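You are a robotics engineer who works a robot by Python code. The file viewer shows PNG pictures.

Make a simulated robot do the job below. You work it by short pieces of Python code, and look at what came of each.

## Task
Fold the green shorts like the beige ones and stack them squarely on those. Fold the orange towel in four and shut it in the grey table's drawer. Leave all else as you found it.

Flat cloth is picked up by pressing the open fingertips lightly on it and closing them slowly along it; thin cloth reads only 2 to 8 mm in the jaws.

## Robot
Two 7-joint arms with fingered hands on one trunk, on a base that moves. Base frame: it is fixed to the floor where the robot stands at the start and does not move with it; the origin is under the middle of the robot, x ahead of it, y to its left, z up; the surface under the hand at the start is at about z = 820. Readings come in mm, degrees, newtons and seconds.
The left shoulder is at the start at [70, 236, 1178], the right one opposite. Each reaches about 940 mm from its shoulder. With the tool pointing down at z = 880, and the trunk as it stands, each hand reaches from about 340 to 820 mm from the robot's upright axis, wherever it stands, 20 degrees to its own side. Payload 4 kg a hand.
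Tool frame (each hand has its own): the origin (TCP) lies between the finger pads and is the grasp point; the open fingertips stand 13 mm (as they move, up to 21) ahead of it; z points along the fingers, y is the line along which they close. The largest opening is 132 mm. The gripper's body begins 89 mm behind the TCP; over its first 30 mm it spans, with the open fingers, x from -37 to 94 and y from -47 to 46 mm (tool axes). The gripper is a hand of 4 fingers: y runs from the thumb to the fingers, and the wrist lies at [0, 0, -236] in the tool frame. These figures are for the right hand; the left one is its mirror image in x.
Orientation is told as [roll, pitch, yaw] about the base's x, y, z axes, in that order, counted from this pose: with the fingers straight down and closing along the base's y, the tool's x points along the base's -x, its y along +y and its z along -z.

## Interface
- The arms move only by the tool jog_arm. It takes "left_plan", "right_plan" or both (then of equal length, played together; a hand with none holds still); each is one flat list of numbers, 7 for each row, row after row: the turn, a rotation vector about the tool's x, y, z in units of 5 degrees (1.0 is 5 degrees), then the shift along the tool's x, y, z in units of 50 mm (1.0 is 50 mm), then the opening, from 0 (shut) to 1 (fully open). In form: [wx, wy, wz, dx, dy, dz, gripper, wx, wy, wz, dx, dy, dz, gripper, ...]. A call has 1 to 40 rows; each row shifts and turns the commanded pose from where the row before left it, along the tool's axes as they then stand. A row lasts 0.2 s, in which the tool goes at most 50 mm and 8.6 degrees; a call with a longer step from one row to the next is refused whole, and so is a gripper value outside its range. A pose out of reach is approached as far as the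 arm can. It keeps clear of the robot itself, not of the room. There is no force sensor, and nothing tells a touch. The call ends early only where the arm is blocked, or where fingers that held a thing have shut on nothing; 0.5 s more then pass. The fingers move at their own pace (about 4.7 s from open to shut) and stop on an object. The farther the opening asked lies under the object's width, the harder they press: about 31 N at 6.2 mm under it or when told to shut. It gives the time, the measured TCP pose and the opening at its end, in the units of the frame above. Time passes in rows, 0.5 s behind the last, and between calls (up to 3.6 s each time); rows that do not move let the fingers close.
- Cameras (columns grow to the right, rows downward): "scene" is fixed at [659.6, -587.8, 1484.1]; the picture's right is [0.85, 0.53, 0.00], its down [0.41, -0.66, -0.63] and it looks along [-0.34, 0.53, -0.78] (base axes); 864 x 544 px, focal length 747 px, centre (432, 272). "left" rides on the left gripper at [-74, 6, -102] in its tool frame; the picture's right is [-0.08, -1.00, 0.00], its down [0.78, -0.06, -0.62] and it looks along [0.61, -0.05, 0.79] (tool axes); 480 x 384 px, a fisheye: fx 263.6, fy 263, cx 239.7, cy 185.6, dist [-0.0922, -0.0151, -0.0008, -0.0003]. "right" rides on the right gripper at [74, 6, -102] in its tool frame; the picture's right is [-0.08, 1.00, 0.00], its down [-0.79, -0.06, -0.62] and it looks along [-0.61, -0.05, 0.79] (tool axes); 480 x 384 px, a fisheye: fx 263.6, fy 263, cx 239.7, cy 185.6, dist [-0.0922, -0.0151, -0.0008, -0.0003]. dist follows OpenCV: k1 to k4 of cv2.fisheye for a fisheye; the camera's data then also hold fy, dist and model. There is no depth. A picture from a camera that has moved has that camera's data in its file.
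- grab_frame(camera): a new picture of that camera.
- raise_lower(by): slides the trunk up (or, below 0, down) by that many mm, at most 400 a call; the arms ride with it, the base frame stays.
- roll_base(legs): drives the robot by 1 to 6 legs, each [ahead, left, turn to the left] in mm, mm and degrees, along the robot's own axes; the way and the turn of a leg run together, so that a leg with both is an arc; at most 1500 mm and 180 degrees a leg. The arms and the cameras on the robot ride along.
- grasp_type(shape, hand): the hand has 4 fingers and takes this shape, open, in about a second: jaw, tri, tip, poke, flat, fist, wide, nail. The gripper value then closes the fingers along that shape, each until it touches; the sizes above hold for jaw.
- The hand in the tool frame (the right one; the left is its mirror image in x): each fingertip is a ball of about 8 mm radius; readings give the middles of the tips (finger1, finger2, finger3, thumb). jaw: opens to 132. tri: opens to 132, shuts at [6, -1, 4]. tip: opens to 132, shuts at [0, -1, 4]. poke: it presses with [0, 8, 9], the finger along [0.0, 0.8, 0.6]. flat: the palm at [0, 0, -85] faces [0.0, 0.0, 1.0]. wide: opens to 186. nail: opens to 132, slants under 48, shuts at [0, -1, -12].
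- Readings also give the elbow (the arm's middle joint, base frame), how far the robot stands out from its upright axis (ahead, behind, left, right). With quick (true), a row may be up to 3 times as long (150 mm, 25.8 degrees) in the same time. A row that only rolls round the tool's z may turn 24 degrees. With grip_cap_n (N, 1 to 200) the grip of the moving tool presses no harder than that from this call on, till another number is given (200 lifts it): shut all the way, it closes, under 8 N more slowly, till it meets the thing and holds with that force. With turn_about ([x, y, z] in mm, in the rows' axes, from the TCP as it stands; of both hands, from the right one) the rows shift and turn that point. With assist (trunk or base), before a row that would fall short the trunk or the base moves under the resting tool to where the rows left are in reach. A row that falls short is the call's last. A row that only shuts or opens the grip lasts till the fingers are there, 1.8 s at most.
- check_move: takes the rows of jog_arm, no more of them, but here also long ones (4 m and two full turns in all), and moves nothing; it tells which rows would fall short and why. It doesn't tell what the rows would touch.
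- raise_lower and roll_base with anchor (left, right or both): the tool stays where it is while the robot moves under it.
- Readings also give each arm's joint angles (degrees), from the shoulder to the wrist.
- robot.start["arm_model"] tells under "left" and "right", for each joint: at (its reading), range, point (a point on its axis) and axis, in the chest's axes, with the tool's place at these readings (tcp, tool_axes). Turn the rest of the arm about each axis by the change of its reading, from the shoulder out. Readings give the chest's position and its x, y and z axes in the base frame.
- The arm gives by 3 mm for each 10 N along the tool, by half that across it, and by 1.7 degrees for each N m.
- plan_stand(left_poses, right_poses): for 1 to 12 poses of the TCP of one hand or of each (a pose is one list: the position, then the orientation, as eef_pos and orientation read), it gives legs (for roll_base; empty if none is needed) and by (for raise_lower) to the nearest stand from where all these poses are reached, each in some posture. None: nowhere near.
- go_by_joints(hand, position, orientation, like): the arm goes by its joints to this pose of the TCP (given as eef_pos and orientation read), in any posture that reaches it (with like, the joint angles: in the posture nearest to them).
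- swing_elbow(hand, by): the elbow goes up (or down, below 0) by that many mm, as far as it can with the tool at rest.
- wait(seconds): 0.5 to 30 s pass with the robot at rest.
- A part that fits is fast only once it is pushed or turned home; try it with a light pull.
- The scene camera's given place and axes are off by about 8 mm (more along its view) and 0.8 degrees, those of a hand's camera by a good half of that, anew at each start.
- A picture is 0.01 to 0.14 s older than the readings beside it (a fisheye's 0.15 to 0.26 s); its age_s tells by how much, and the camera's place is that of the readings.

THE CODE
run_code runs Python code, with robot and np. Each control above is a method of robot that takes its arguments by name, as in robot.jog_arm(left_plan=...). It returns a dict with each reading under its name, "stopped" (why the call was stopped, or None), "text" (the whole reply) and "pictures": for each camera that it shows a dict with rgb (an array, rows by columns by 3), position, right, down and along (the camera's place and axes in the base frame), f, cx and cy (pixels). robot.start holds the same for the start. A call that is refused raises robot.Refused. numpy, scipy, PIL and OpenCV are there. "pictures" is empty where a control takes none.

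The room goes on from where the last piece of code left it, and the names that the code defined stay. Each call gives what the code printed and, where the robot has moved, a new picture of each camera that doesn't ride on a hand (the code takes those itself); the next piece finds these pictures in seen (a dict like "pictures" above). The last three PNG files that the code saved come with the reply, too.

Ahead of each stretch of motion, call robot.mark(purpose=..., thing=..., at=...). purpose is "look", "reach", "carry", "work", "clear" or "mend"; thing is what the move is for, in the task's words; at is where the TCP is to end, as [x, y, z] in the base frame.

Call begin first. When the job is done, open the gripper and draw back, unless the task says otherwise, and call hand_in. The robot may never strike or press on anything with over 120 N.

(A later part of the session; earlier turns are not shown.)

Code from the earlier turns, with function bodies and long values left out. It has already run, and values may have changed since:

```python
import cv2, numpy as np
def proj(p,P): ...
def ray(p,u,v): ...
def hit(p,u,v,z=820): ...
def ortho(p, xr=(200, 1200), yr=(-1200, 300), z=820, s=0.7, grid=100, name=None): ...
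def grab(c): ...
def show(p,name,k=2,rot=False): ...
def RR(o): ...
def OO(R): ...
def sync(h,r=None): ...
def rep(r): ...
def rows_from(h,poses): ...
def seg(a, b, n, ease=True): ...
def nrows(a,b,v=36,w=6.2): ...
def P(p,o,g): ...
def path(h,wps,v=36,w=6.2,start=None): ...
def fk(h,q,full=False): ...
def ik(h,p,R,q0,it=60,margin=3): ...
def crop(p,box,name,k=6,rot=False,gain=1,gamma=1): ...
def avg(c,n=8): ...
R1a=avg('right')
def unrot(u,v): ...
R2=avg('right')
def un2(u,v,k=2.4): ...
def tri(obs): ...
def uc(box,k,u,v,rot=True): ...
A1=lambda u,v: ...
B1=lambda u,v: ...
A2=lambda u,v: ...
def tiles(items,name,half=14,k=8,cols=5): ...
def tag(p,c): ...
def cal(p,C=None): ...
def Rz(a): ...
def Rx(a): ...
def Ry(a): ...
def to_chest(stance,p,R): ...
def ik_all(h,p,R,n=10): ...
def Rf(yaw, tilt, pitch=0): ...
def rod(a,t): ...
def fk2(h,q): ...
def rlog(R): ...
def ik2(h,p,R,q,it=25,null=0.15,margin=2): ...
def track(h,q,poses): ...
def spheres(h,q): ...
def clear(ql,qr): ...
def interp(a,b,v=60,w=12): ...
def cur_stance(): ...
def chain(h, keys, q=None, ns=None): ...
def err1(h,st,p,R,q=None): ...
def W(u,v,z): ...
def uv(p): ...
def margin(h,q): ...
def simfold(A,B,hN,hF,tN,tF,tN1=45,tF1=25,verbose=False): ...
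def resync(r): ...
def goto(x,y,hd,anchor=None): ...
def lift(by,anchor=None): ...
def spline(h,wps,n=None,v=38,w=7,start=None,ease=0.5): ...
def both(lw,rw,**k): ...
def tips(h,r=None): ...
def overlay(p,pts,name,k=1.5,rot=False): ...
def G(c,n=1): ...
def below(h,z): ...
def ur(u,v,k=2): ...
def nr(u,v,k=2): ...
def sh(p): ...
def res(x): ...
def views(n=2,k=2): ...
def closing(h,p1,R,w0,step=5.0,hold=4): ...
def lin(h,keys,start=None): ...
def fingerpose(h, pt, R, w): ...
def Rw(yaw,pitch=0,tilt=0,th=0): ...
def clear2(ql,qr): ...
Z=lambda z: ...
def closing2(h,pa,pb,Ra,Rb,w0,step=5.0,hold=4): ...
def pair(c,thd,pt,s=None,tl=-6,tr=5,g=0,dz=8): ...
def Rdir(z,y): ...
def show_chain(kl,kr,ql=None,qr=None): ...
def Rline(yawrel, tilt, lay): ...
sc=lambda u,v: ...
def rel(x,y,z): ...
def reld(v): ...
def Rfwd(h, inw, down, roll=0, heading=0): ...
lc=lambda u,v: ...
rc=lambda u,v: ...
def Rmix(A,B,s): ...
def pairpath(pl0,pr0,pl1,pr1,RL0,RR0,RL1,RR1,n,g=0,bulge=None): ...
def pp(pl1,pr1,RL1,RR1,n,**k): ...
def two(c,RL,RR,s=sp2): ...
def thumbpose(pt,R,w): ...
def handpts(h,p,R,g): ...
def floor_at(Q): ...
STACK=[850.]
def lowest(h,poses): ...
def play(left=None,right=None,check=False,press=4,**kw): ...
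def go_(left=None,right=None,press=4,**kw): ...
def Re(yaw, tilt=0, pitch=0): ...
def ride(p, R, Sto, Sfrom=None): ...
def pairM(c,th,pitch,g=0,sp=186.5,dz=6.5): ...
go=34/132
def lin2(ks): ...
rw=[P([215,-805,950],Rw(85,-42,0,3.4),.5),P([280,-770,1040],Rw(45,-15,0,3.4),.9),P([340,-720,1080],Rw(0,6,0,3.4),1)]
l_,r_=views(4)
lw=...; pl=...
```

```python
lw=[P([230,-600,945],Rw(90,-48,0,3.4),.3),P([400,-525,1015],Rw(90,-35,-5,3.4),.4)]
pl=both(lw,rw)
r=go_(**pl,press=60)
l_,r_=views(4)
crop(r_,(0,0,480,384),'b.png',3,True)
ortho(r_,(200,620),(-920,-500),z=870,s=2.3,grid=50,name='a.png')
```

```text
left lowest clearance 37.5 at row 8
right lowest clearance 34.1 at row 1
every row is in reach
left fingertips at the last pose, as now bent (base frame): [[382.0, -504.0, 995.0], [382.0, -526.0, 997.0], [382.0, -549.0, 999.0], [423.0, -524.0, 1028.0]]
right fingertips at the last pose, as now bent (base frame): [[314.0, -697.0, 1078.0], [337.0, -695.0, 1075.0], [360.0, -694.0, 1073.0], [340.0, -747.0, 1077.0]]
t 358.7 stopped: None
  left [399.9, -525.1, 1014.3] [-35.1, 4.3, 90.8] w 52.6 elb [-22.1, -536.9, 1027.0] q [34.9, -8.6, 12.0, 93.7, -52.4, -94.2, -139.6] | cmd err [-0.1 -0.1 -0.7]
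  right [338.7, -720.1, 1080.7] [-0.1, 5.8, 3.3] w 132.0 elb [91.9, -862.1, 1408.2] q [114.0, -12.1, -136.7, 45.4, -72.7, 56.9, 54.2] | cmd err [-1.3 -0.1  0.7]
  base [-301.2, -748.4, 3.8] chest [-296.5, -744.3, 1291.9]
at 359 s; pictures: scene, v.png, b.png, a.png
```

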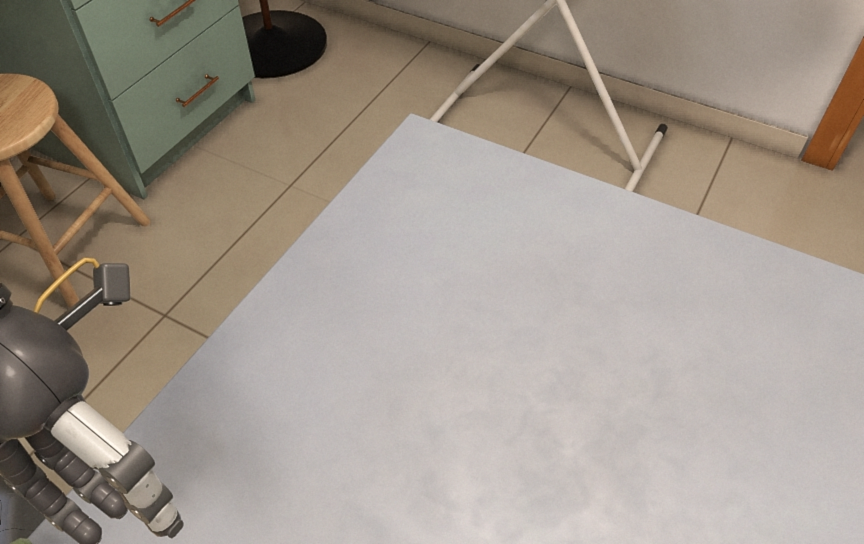

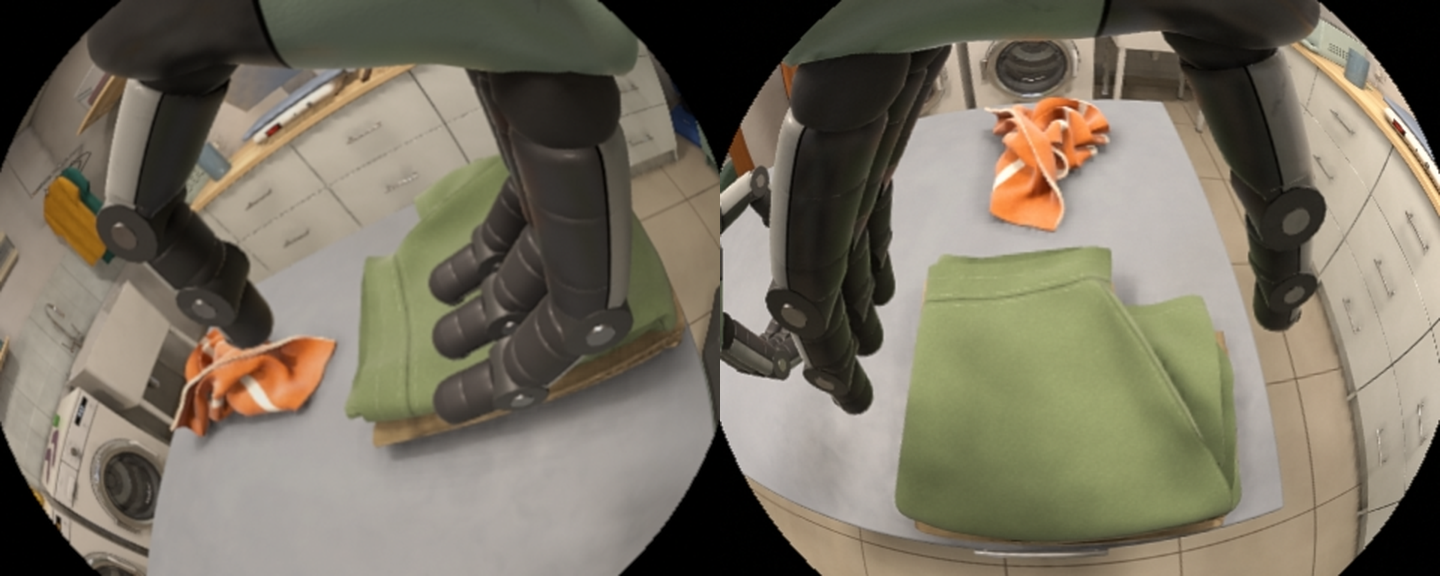

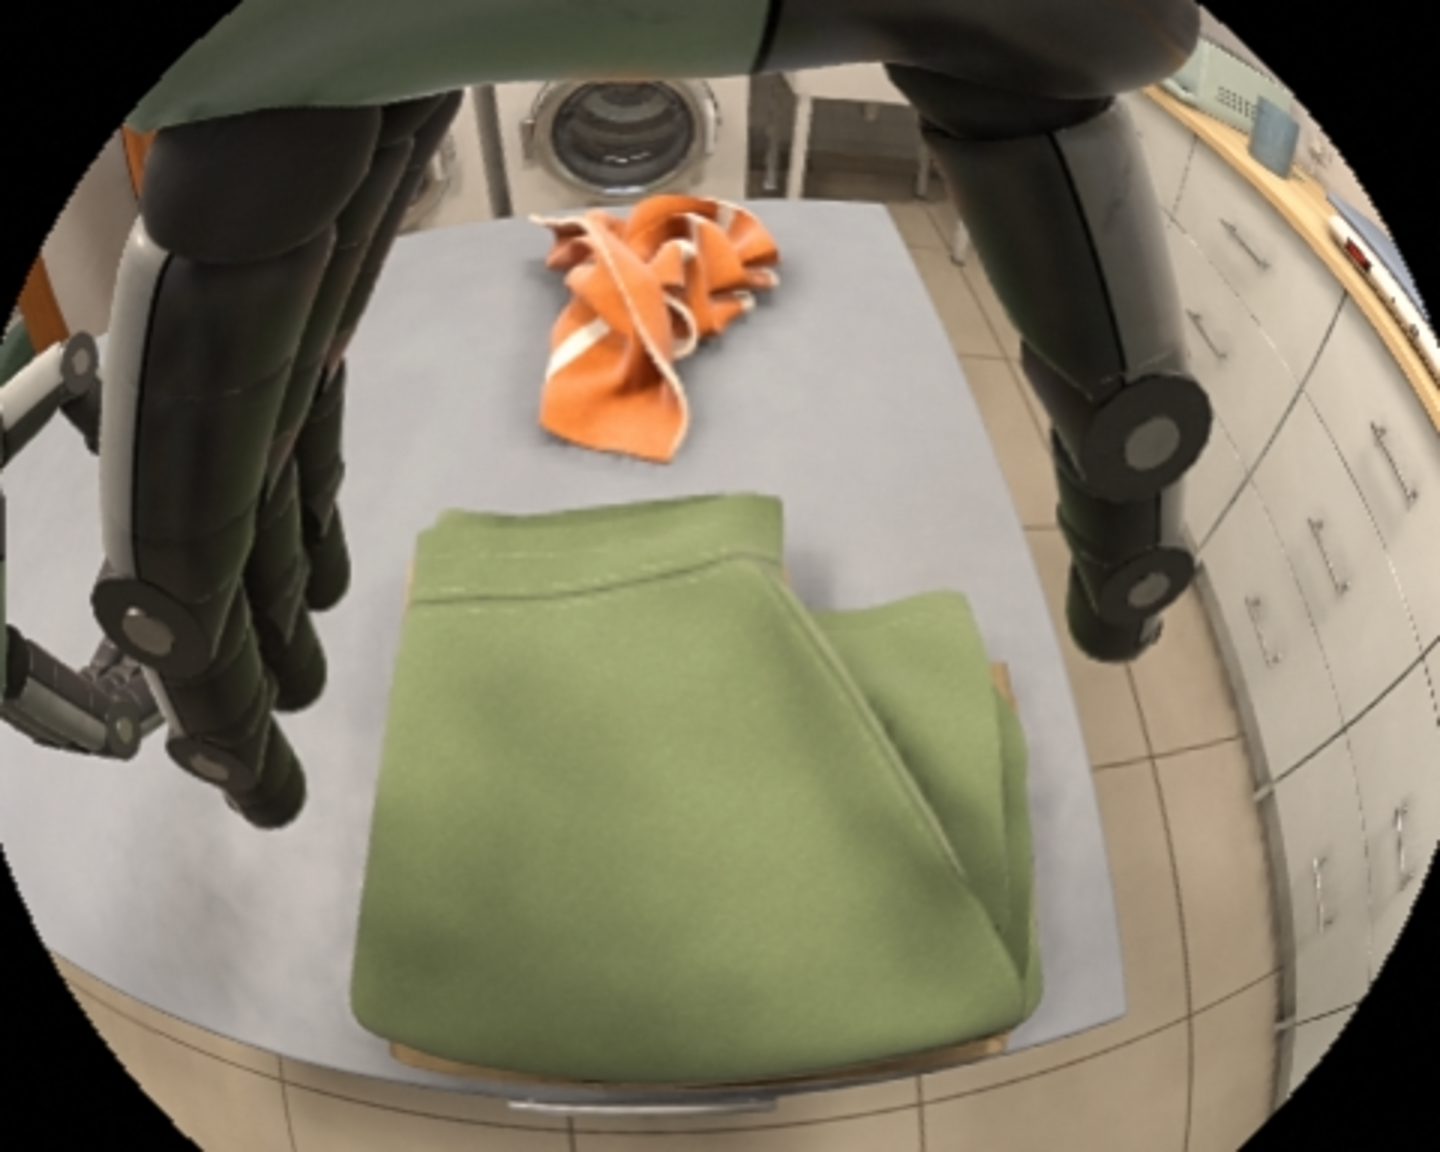

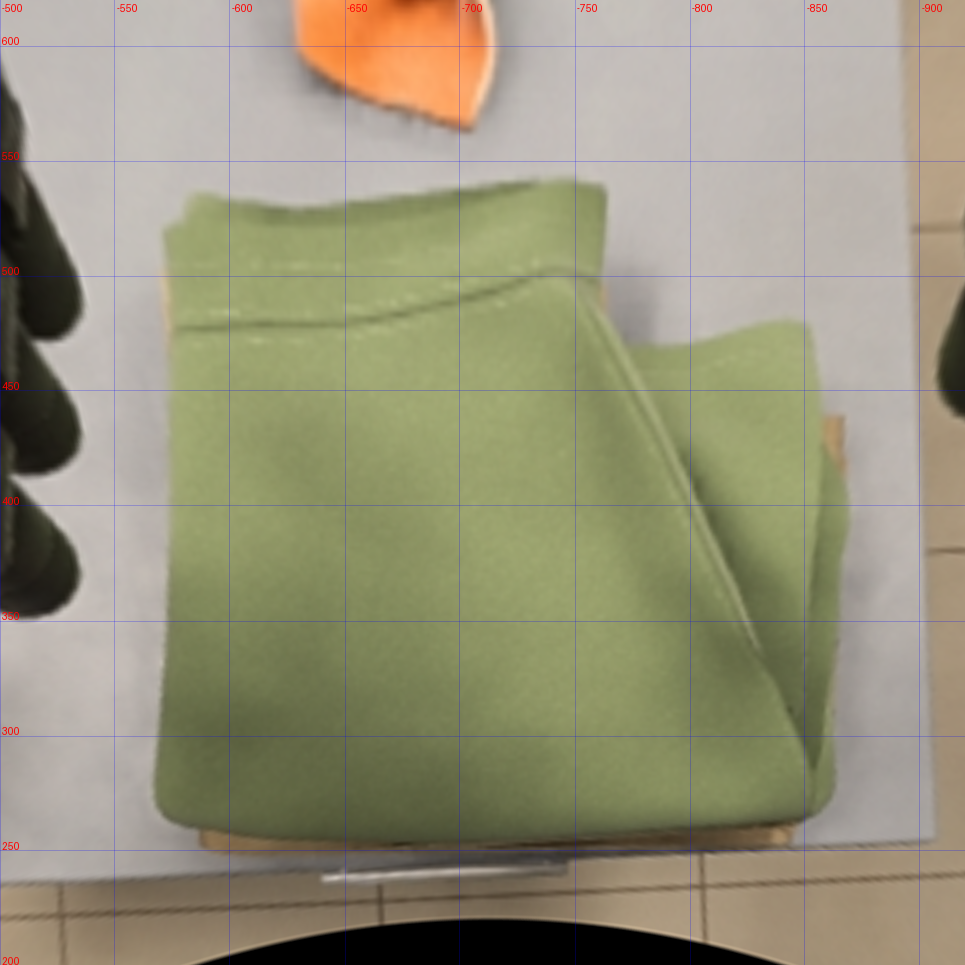

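```python
r_=G('right',8); l_=G('left',8)
br=(205,220,315,330); crop(r_,br,'a.png',10,True,gamma=1.15)
bl=(245,80,380,180); crop(l_,bl,'b.png',9,True,gamma=1.1)
RT0,LT0=r_,l_
print(r_['position'],l_['position'])
```

```text
[ 279.49647945 -720.01313007 1186.38223767] [ 331.68499868 -450.02016693 1088.35706511]
at 359 s; pictures: a.png, b.png
```

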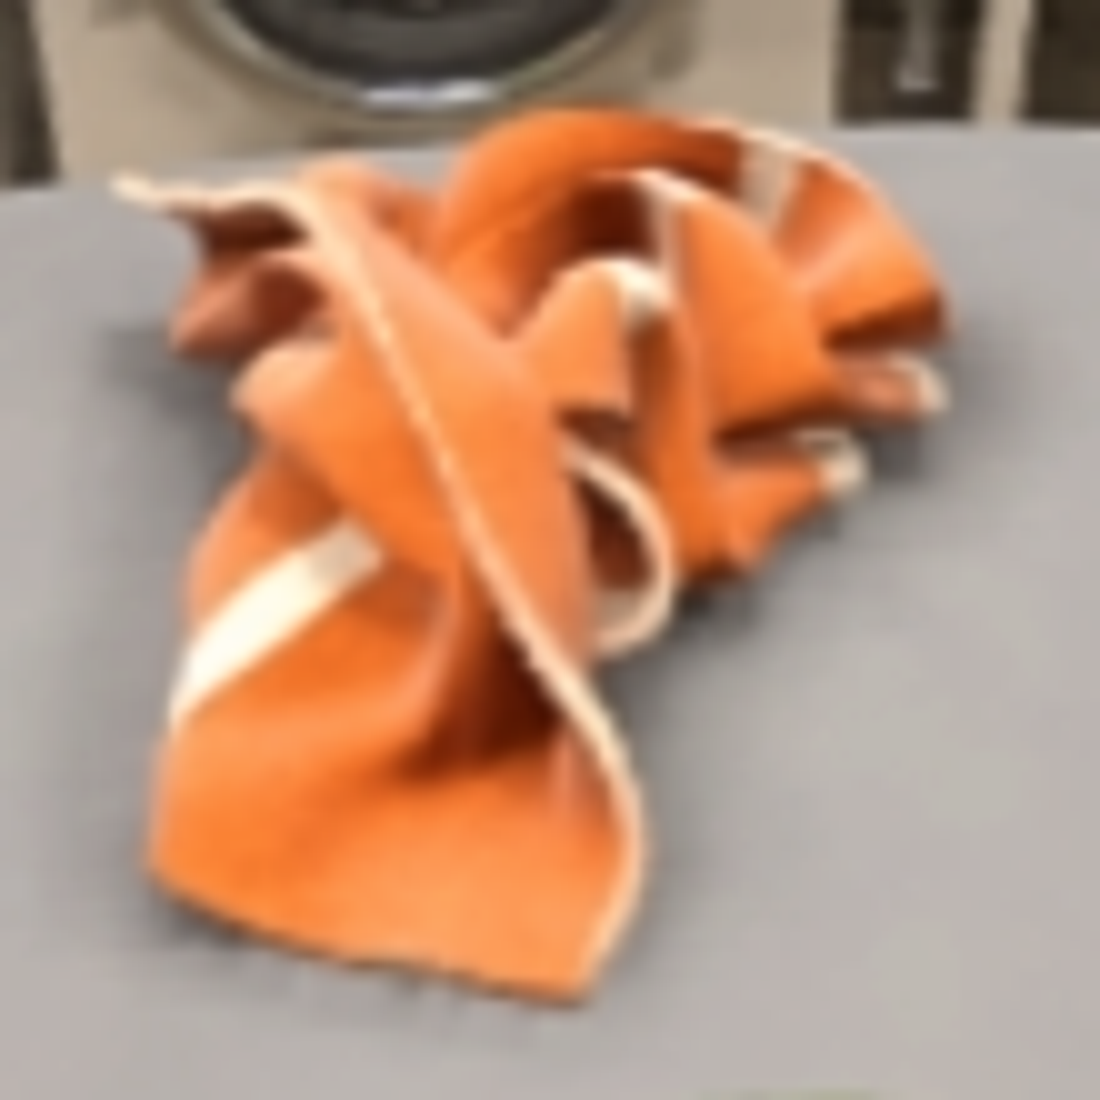

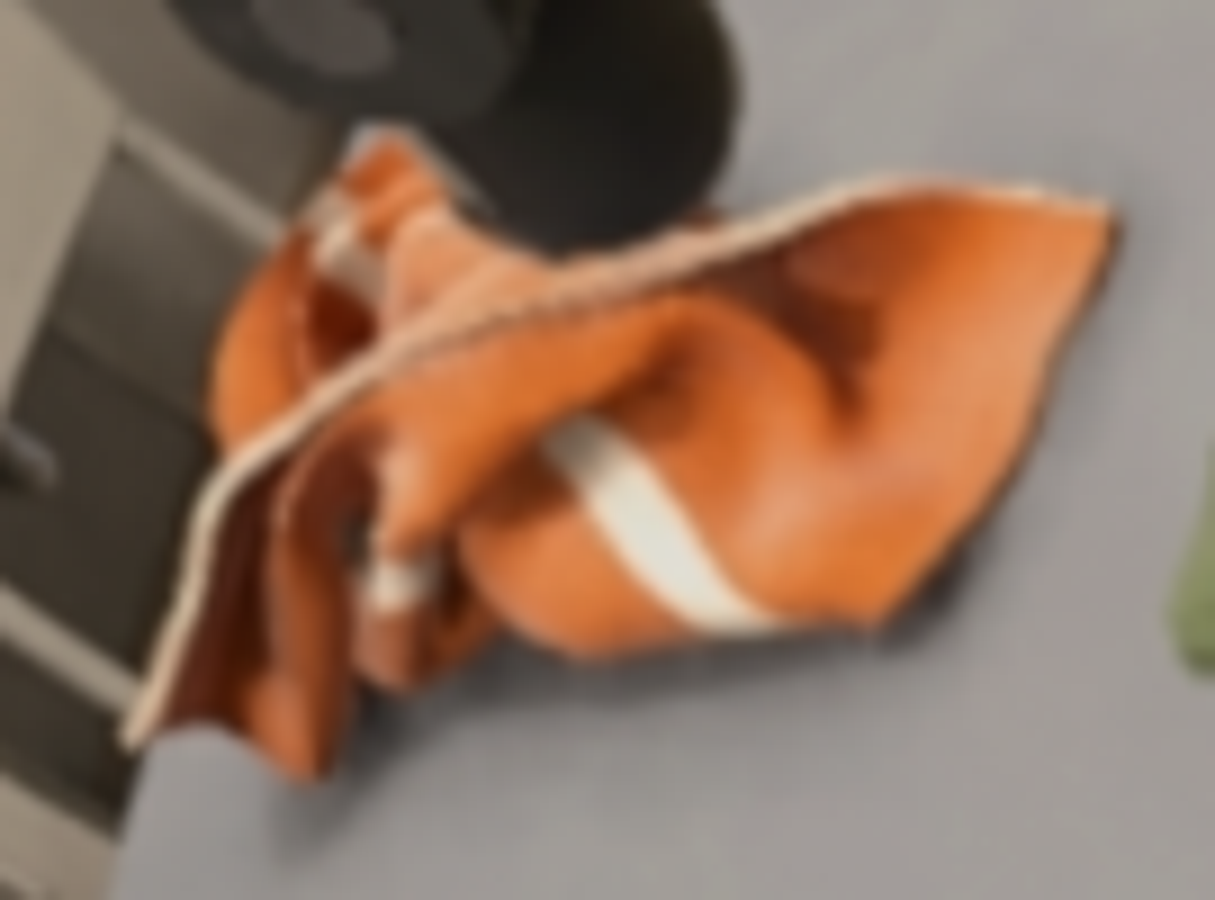

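```python
C1=tri([(r_,uc(br,10,588,1000)),(l_,uc(bl,9,1120,210))]); C2=tri([(r_,uc(br,10,115,183)),(l_,uc(bl,9,130,750))])
print(C1,C2)
def curve3(pa,A,pb,B,zr=(815,960)):
    # for points A in picture pa, the height at which they fall on polyline B in picture pb
    B=np.array(B); Bd=np.concatenate([np.linspace(a,b,30) for a,b in zip(B[:-1],B[1:])]); out=[]
    for a in A:
        zs=np.arange(*zr,1.); X=np.array([hit(pa,*a,z) for z in zs]); u,v,_=proj(pb,X)
        d=np.sqrt((u[:,None]-Bd[None,:,0])**2+(v[:,None]-Bd[None,:,1])**2).min(1); i=d.argmin(); out.append(np.r_[X[i],d[i]])
    return np.array(out)
A=[uc(br,10,*q) for q in [(588,1000),(635,880),(625,770),(540,655),(460,510),(380,330),(300,205),(220,198),(115,183)]]
B=[uc(bl,9,*q) for q in [(1120,210),(1000,190),(900,185),(760,240),(600,275),(450,325),(330,400),(225,475),(195,560),(185,630),(130,750)]]
H=curve3(r_,A,l_,B); print(H.round(1)); print('hem length',np.linalg.norm(np.diff(H[:,:3],axis=0),axis=1).sum())
print(tri([(r_,uc(br,10,152,868)),(l_,uc(bl,9,880,625))]),tri([(r_,uc(br,10,175,350)),(l_,uc(bl,9,320,780))]),tri([(r_,uc(br,10,365,540)),(l_,uc(bl,9,570,430))]))
```

```text
(array([ 599.6, -704.7,  822.9]), [5.4, 5.4]) (array([ 842.9, -584.3,  869.7]), [4.9, 4.9])
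[[ 603.1 -704.4  827.     0.2]
 [ 629.4 -713.   832.     0.2]
 [ 652.9 -711.   839.     0.2]
 [ 669.8 -694.7  855.     0.3]
 [ 693.7 -678.8  874.     0.2]
 [ 746.7 -659.2  885.     0.2]
 [ 867.  -625.5  850.     0.2]
 [ 877.8 -602.8  848.     0.1]
 [ 848.8 -582.4  872.     4.3]]
hem length 370.8676269096991
(array([ 635.9, -619. ,  826.3]), [4.5, 4.5]) (array([ 825. , -597.6,  826.4]), [5.1, 5.1]) (array([ 704.8, -658. ,  856.2]), [1.9, 1.9])
at 359 s; pictures: none, as the robot has not moved
```

```python
crop(R2,(0,0,480,384),'a.png',3,True)
hb=[tri([(RT0,ur(510,1104,3)),(R1a,ur(565,1046,3))]),tri([(RT0,ur(776,1102,3)),(R1a,ur(822,1020,3))])]; print(hb)
RD=Rw(90,-90,0,3.2)
for S in [(-400,-470,3.2,1291),(-440,-470,3.2,1291),(-400,-430,3.2,1200)]:
    print(S)
    ks=[(S,[200,-640,1000],Rw(60,-25,0,3.2)),(S,[130,-688,800],Rw(90,-75,0,3.2)),(S,[170,-683,756],RD),(S,[226,-680,756],RD),(S,[80,-688,756],RD),(S,[-40,-695,756],RD),(S,[-90,-700,790],RD)]
    for q,e,e2 in chain('right',ks): print('  ',q.round(),round(e),round(e2))
```

```text
[(array([ 209. , -579.4,  635.9]), [2.4, 2.4]), (array([ 218. , -763.7,  629.7]), [3.7, 3.7])]
(-400, -470, 3.2, 1291)
   [ 118.   37. -129.  113.  -54.  -11.   11.] 0 0
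   [  41.   43. -123.   95.   82.  -38. -127.] 0 0
   [  25.   29. -106.   59.   81.  -20. -116.] 0 0
   [  27.   26. -100.   51.   72.  -17. -111.] 0 0
   [   8.   33.  -88.   72.   82.   -4. -128.] 0 0
   [ -14.   33.  -72.   80.   82.   13. -135.] 0 0
   [ -25.   37.  -66.   91.   81.   19. -141.] 0 0
(-440, -470, 3.2, 1291)
   [ 116.   34. -129.  104.  -52.   -8.    7.] 0 0
   [  54.   37. -141.   90.   82.  -49. -115.] 0 0
   [  33.   25. -119.   51.   79.  -31. -105.] 0 0
   [  34.   21. -112.   41.   69.  -26.  -98.] 1 1
   [  16.   32.  -96.   67.   82.  -11. -123.] 0 0
   [  -7.   34.  -77.   78.   82.    7. -134.] 0 0
   [ -18.   38.  -70.   90.   81.   14. -141.] 0 0
(-400, -430, 3.2, 1200)
   [ 130.   44. -128.  114.  -61.   -1.    7.] 0 0
   [  52.   56. -129.  115.   82.  -38. -133.] 1 0
   [  31.   46. -106.   87.   82.  -21. -127.] 0 0
   [  32.   43.  -99.   81.   72.  -20. -122.] 0 0
   [   9.   50.  -88.   98.   82.   -7. -138.] 0 0
   [ -18.   49.  -71.  104.   82.   10. -144.] 0 0
   [ -31.   52.  -64.  113.   82.   17. -148.] 0 0
at 359 s; pictures: a.png
```

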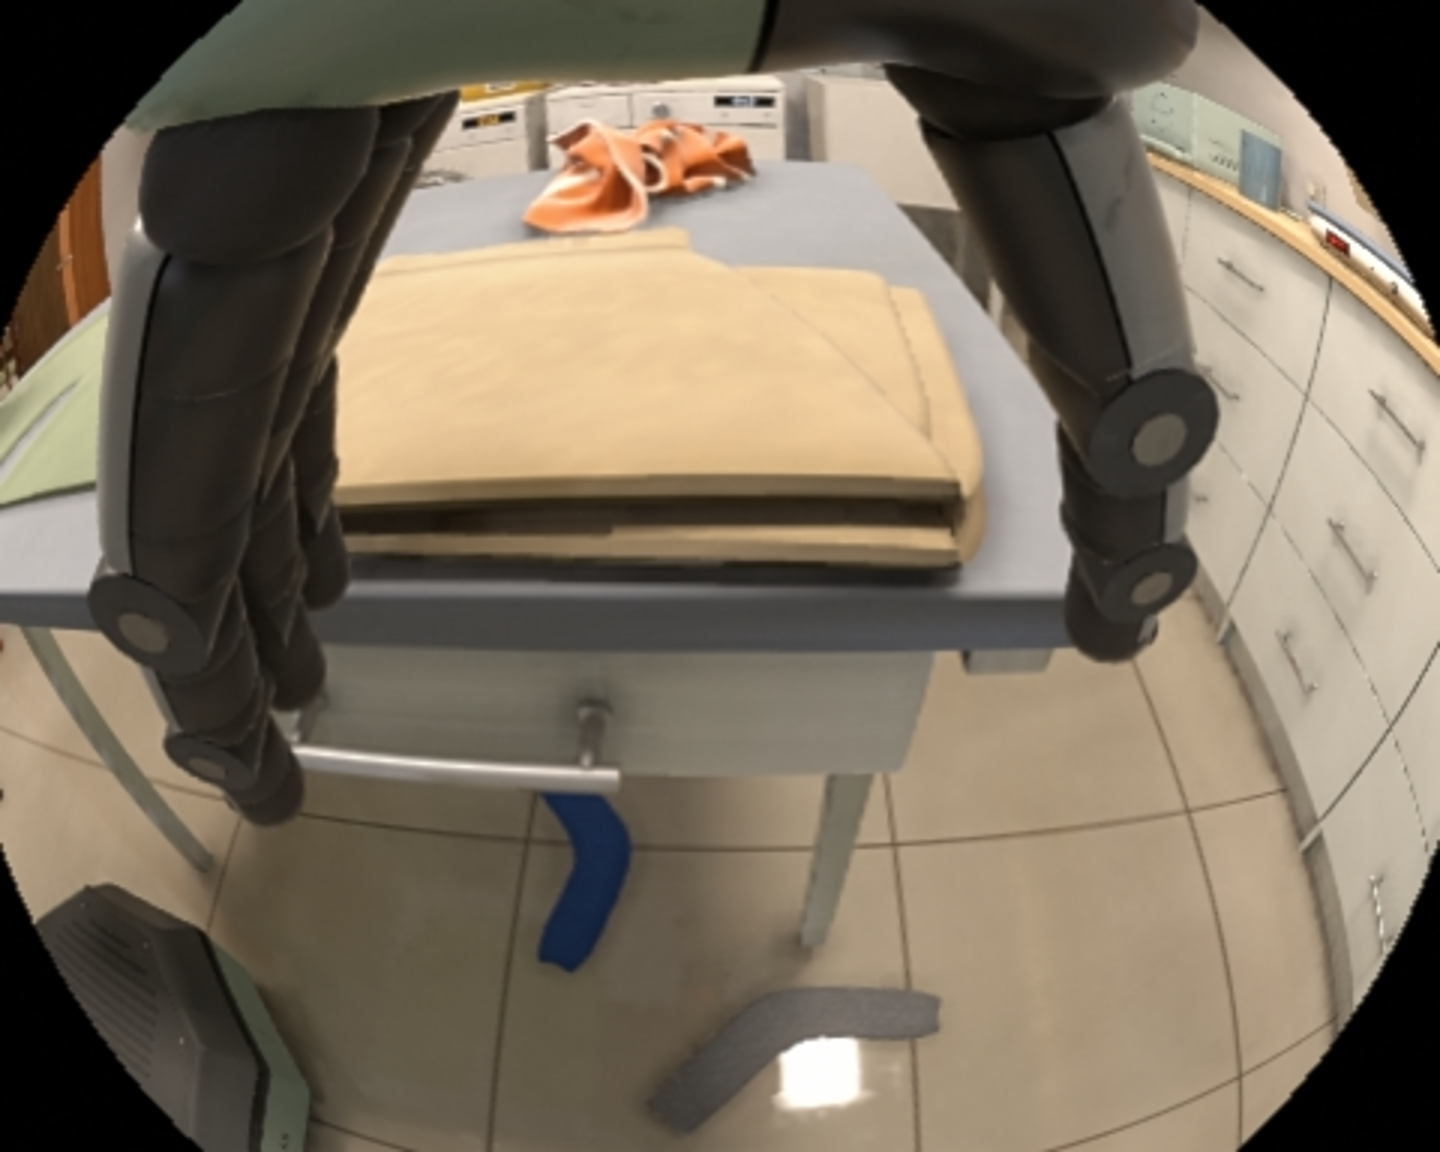

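```python
robot.mark(purpose='reach',thing='handle of the drawer',at=[150,-684,758])
goto(-400,-470,3.2)
gD=30/132
rw=[P([175,-600,1000],Rw(55,-25,0,3.2),.6),P([120,-680,840],Rw(90,-70,0,3.2),gD),P([150,-684,760],RD,gD)]
pl=spline('right',rw); print(len(pl))
r=play(right=pl+[P([226,-680,756],RD,gD),P([-40,-695,756],RD,gD)],check=True,press=200)
```

```text
t 361.2 stopped: None
  left [306.5, -260.4, 1014.8] [-35.1, 4.2, 89.6] w 52.6 elb [-114.9, -268.1, 1028.1] q [35.1, -8.8, 12.4, 93.5, -52.6, -94.4, -140.1] | cmd err [0. 0. 0.]
  right [242.5, -454.6, 1081.2] [-0.2, 5.7, 2.5] w 132.0 elb [-7.0, -594.1, 1408.1] q [114.0, -12.2, -136.9, 45.2, -72.6, 57.1, 54.2] | cmd err [0. 0. 0.]
  base [-401.5, -469.1, 3.0] chest [-393.4, -469.4, 1291.9]
22
right lowest clearance 179.8 at row 4
right hand would fall short: row 15 (row 15: joint 3 at its end (1 is at the shoulder); short by 12.0 mm and 3.0 degrees; another posture of the arm reaches the last pose; with assist the robot looks for a place from which the rows are in reach)
right fingertips at the last pose, as now bent (base frame): [[-32.0, -717.0, 681.0], [-34.0, -695.0, 681.0], [-35.0, -671.0, 681.0], [-36.0, -695.0, 831.0]]
at 361 s; pictures: scene
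```

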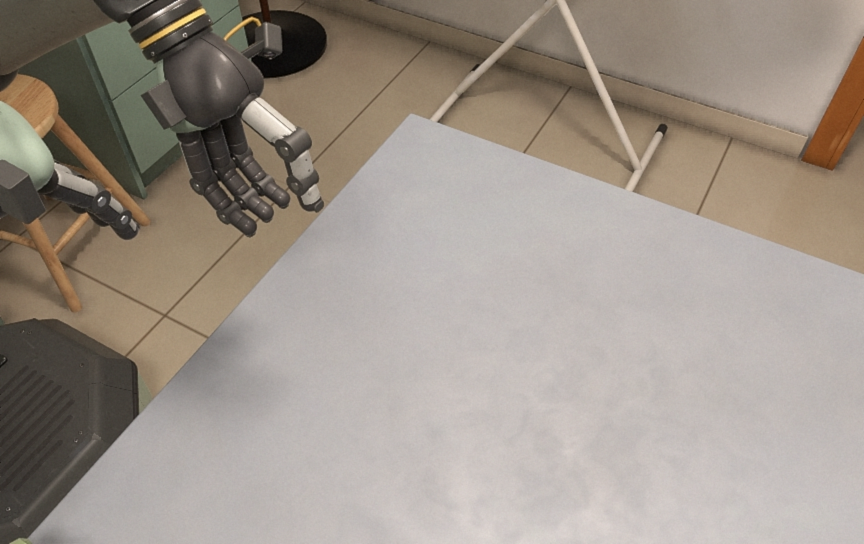

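```python
tail=[P([226,-680,756],RD,gD),P([90,-688,756],RD,gD),P([-40,-695,756],RD,gD)]
cands=[[P([190,-620,980],Rw(40,-50,0,3.2),.6),P([150,-680,830],Rw(75,-85,0,3.2),gD),P([150,-684,760],RD,gD)],
       [P([190,-640,980],Rw(70,-45,-15,3.2),.6),P([160,-690,830],Rw(90,-80,-15,3.2),gD),P([150,-684,760],RD,gD)],
       [P([190,-560,980],Rw(70,-45,20,3.2),.6),P([160,-640,830],Rw(90,-80,15,3.2),gD),P([150,-684,760],RD,gD)],
       [P([190,-620,980],Rw(0,-50,0,3.2),.6),P([150,-680,830],Rw(10,-88,0,3.2),gD),P([150,-684,760],RD,gD)]]
for rw in cands:
    pl=spline('right',rw); print(len(pl)); r=robot.check_move(right_plan=rows_from('right',pl+tail)); print(r['text'].split('\n')[0])
```

```text
21
every row is in reach
21
right hand would fall short: row 14, 15, 16, 17, 18, 19, 20, 21, 22, 23, 24 (row 14: joint 3, 5 at its end (1 is at the shoulder); short by 6.0 mm and 1.0 degrees; another posture of the arm reaches the last pose; with assist the robot looks for a place from which the rows are in reach)
25
every row is in reach
27
every row is in reach
at 361 s; pictures: scene
```

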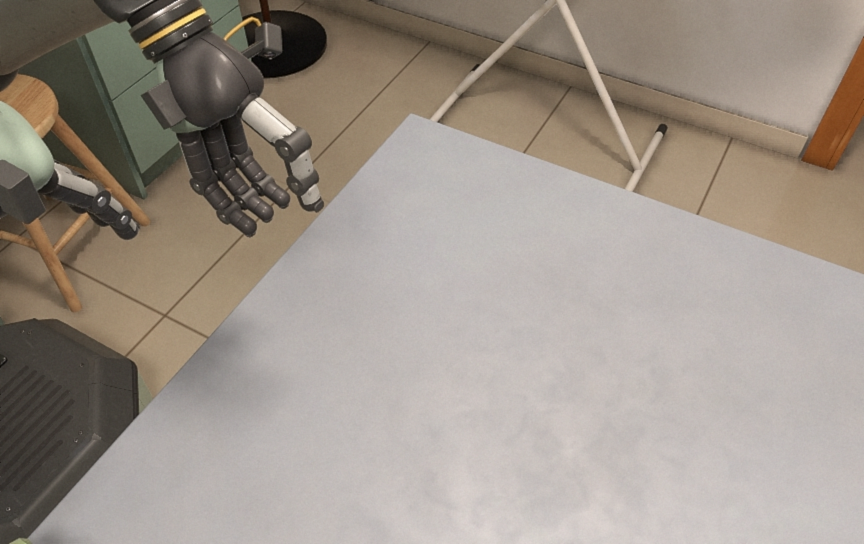

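```python
pl=spline('right',cands[0])
r=go_(right=pl)
r_=G('right',5); crop(r_,(0,0,480,384),'a.png',3,True,gamma=0.8); print(r_['position'])
```

```text
right lowest clearance 156.9 at row 4
every row is in reach
right fingertips at the last pose, as now bent (base frame): [[158.0, -706.0, 685.0], [156.0, -683.0, 685.0], [156.0, -660.0, 685.0], [155.0, -684.0, 835.0]]
t 368.9 stopped: None
  left [306.8, -262.5, 1014.8] [-35.1, 4.1, 89.5] w 52.6 elb [-113.8, -266.9, 1029.0] q [35.2, -8.5, 12.2, 93.0, -52.7, -94.1, -139.8] | cmd err [ 0.3 -2.1  0. ]
  right [150.9, -683.9, 758.6] [-90.0, 0.0, 93.2] w 28.6 elb [-213.9, -850.1, 993.0] q [18.3, 30.9, -95.2, 65.4, 79.3, -11.9, -122.7] | cmd err [ 0.9  0.1 -1.4]
  base [-401.5, -469.1, 2.9] chest [-394.4, -471.8, 1292.1]
[  54.64151909 -759.28521034  753.75530621]
at 369 s; pictures: scene, a.png
```

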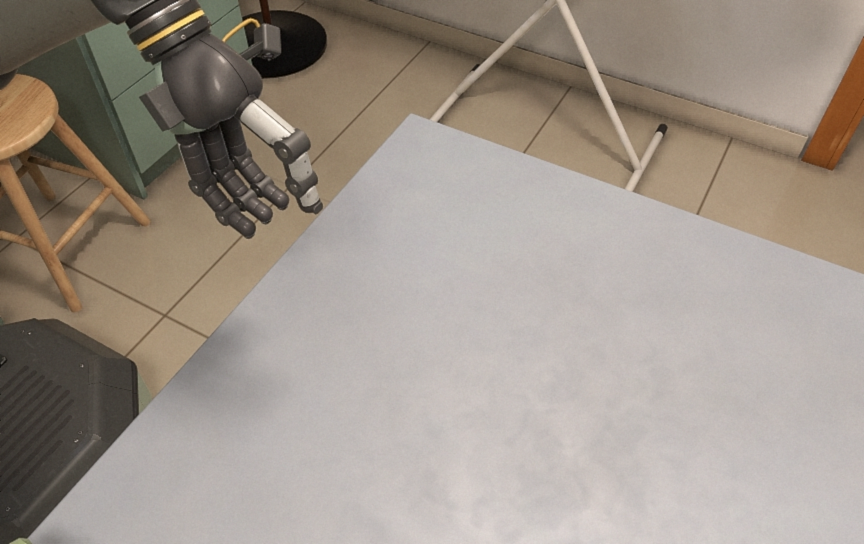

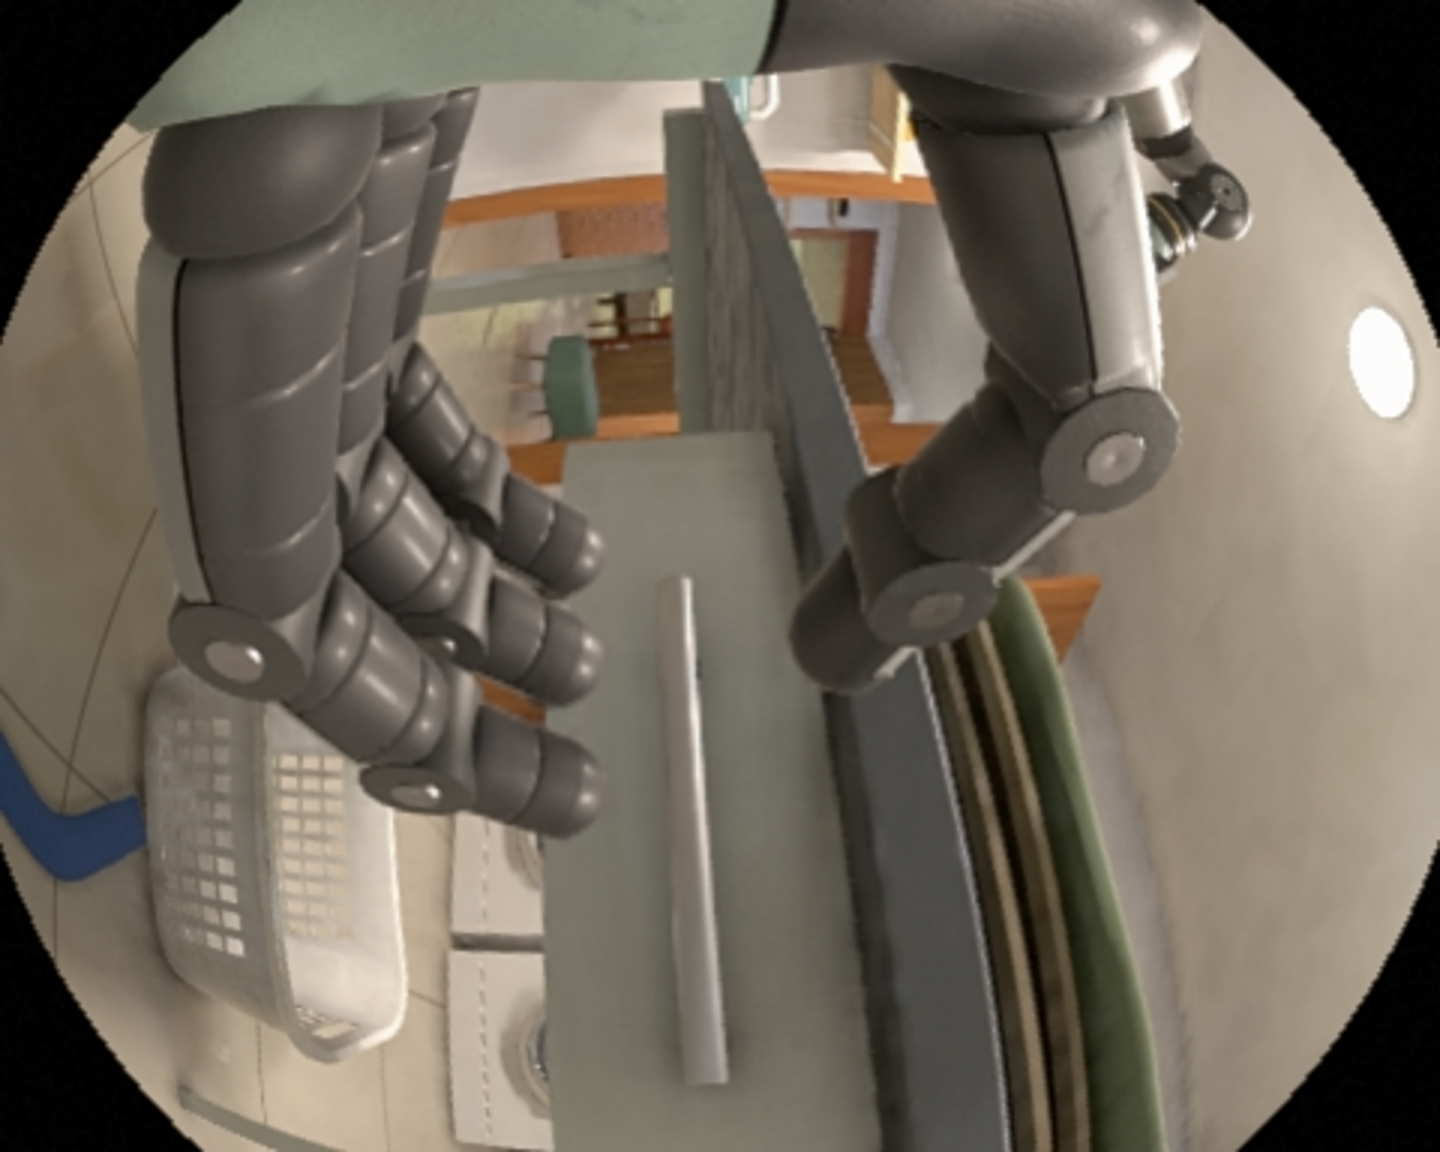

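```python
Hs=r_
a=tri([(RT0,ur(510,1104,3)),(r_,ur(675,577,3))]); b=tri([(RT0,ur(776,1102,3)),(r_,ur(706,1083,3))]); print(a,b)
print(tri([(R2,ur(620,780,3)),(r_,ur(706,1083,3))]), tri([(R1a,ur(565,1046,3)),(r_,ur(675,577,3))]))
def on_plane(p,uv_,x0):
    d=ray(p,*uv_); o=np.asarray(p['position']); n=Rz(3.2)@[1,0,0]; t=(np.array([x0,-680,0])@n-o@n)/(d@n); return (o+d*t).round(1)
for q in [(567,443),(772,433),(545,900),(855,900)]: print(q,on_plane(r_,ur(*q,3),255))
for q in [(870,900),(972,900)]: print(q,on_plane(r_,ur(*q,3),236))
```

```text
(array([ 221.5, -609.2,  753.2]), [2.4, 2.4]) (array([ 229.9, -751.5,  752.6]), [5.2, 5.2])
(array([ 222.8, -746.2,  752.4]), [0.7, 0.7]) (array([ 217. , -603.5,  754.6]), [5.0, 5.0])
(567, 443) [ 245.4 -507.6  713.5]
(772, 433) [ 245.4 -508.8  795.8]
(545, 900) [ 255.5 -689.8  712.6]
(855, 900) [ 255.9 -695.7  795.9]
(870, 900) [ 237.2 -702.1  795.7]
(972, 900) [ 237.5 -706.7  822. ]
at 369 s; pictures: none, as the robot has not moved
```

```python
ax=Rz(3.2)@np.array([1.,0,0]); pH=np.array([225.5,-679,755.])
pl=spline('right',[P(pH,RD,gD)],v=22,ease=0.9)
r=play(right=pl,press=200,quiet=True)
r=play(right=[P(pH,RD,0)]*2,press=200,grip_cap_n=25); print(r['right_fingertips'])
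robot.mark(purpose='work',thing='pull the drawer open',at=[float(v) for v in (pH-ax*240).round()])
r=play(right=lin('right',[(P(pH-ax*14,RD,0),3)]),press=200); print(r['right_fingertips'])
r_=G('right',3); crop(r_,(0,0,480,384),'a.png',2.5,True,gamma=0.8)
```

```text
t 371.9 stopped: None
  left [306.9, -262.4, 1014.8] [-35.1, 4.1, 89.5] w 52.6 elb [-113.8, -266.9, 1029.0] q [35.2, -8.5, 12.2, 93.1, -52.7, -94.1, -139.8] | cmd err [ 0.4 -2.   0. ]
  right [226.7, -678.9, 753.8] [-90.0, -0.1, 93.2] w 4.0 elb [-189.2, -818.0, 989.1] q [21.7, 25.3, -87.4, 54.0, 68.6, -8.3, -117.4] | cmd err [ 1.2  0.1 -1.2]
  base [-401.5, -469.1, 2.9] chest [-394.0, -471.7, 1292.0]
[[23.1, 10.4, 4.7], [-0.2, 10.0, 5.7], [-23.5, 9.5, 5.6], [0.0, -12.6, 3.8]]
t 372.8 stopped: None
  left [306.9, -262.5, 1014.9] [-35.1, 4.1, 89.5] w 52.6 elb [-113.8, -266.9, 1029.0] q [35.2, -8.6, 12.3, 93.2, -52.7, -94.2, -139.9] | cmd err [ 0.4 -2.1  0.1]
  right [214.1, -679.7, 753.9] [-89.9, -0.1, 93.3] w 4.0 elb [-194.9, -823.9, 989.0] q [20.7, 26.4, -87.8, 56.3, 69.9, -8.5, -118.5] | cmd err [ 2.6  0.1 -1.1]
  base [-401.5, -469.1, 2.9] chest [-394.0, -471.8, 1292.1]
[[23.1, 10.4, 4.7], [-0.2, 10.0, 5.7], [-23.5, 9.5, 5.6], [0.0, -12.6, 3.8]]
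at 373 s; pictures: scene, a.png
```

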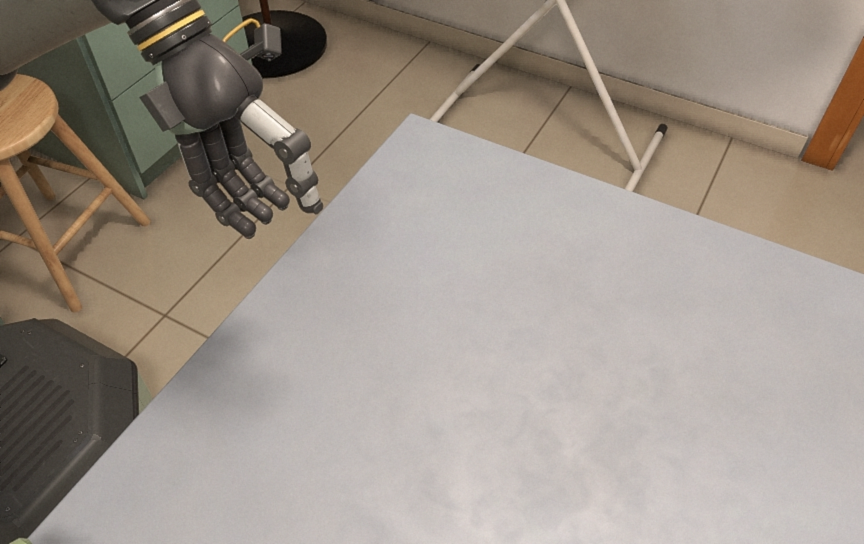

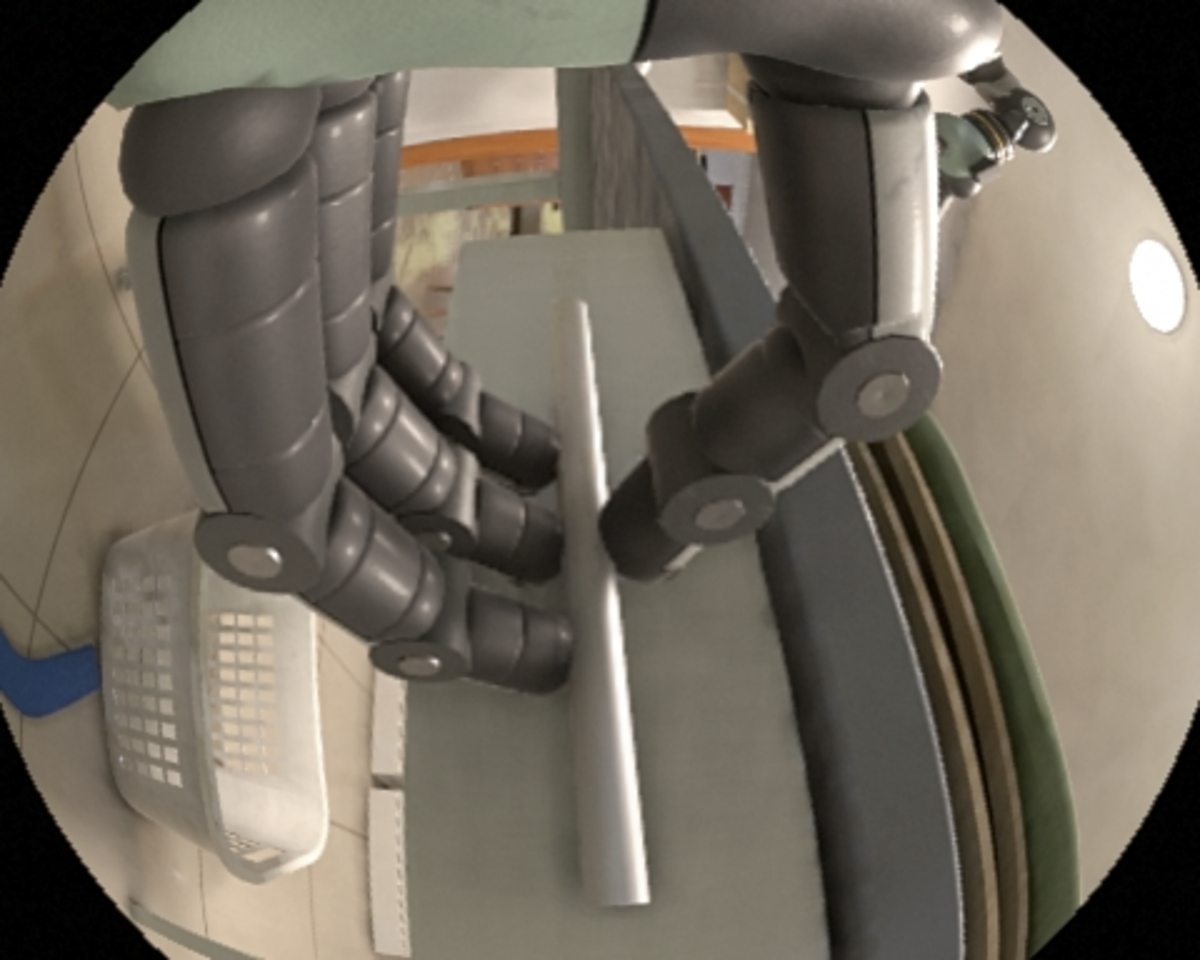

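```python
r=play(right=spline('right',[P(pH-ax*170,RD,0)],v=20,ease=0.6),press=200); print(r['right_fingertips'])
l_,r_=views(3)
```

```text
t 374.8 stopped: None
  left [306.9, -262.7, 1014.9] [-35.1, 4.1, 89.5] w 52.6 elb [-113.8, -266.9, 1029.0] q [35.3, -8.5, 12.2, 93.0, -52.7, -94.1, -139.8] | cmd err [ 0.4 -2.3  0.1]
  right [57.2, -687.8, 752.5] [-89.8, -0.2, 93.3] w 3.7 elb [-328.1, -862.0, 982.2] q [-5.5, 31.7, -68.6, 76.9, 72.5, 9.0, -135.5] | cmd err [ 1.4  0.7 -2.5]
  base [-401.5, -469.0, 2.9] chest [-394.6, -472.0, 1291.7]
[[23.1, 10.4, 4.7], [-0.2, 10.0, 5.7], [-23.5, 9.5, 5.6], [-0.1, -10.7, 3.9]]
at 375 s; pictures: scene, v.png
```

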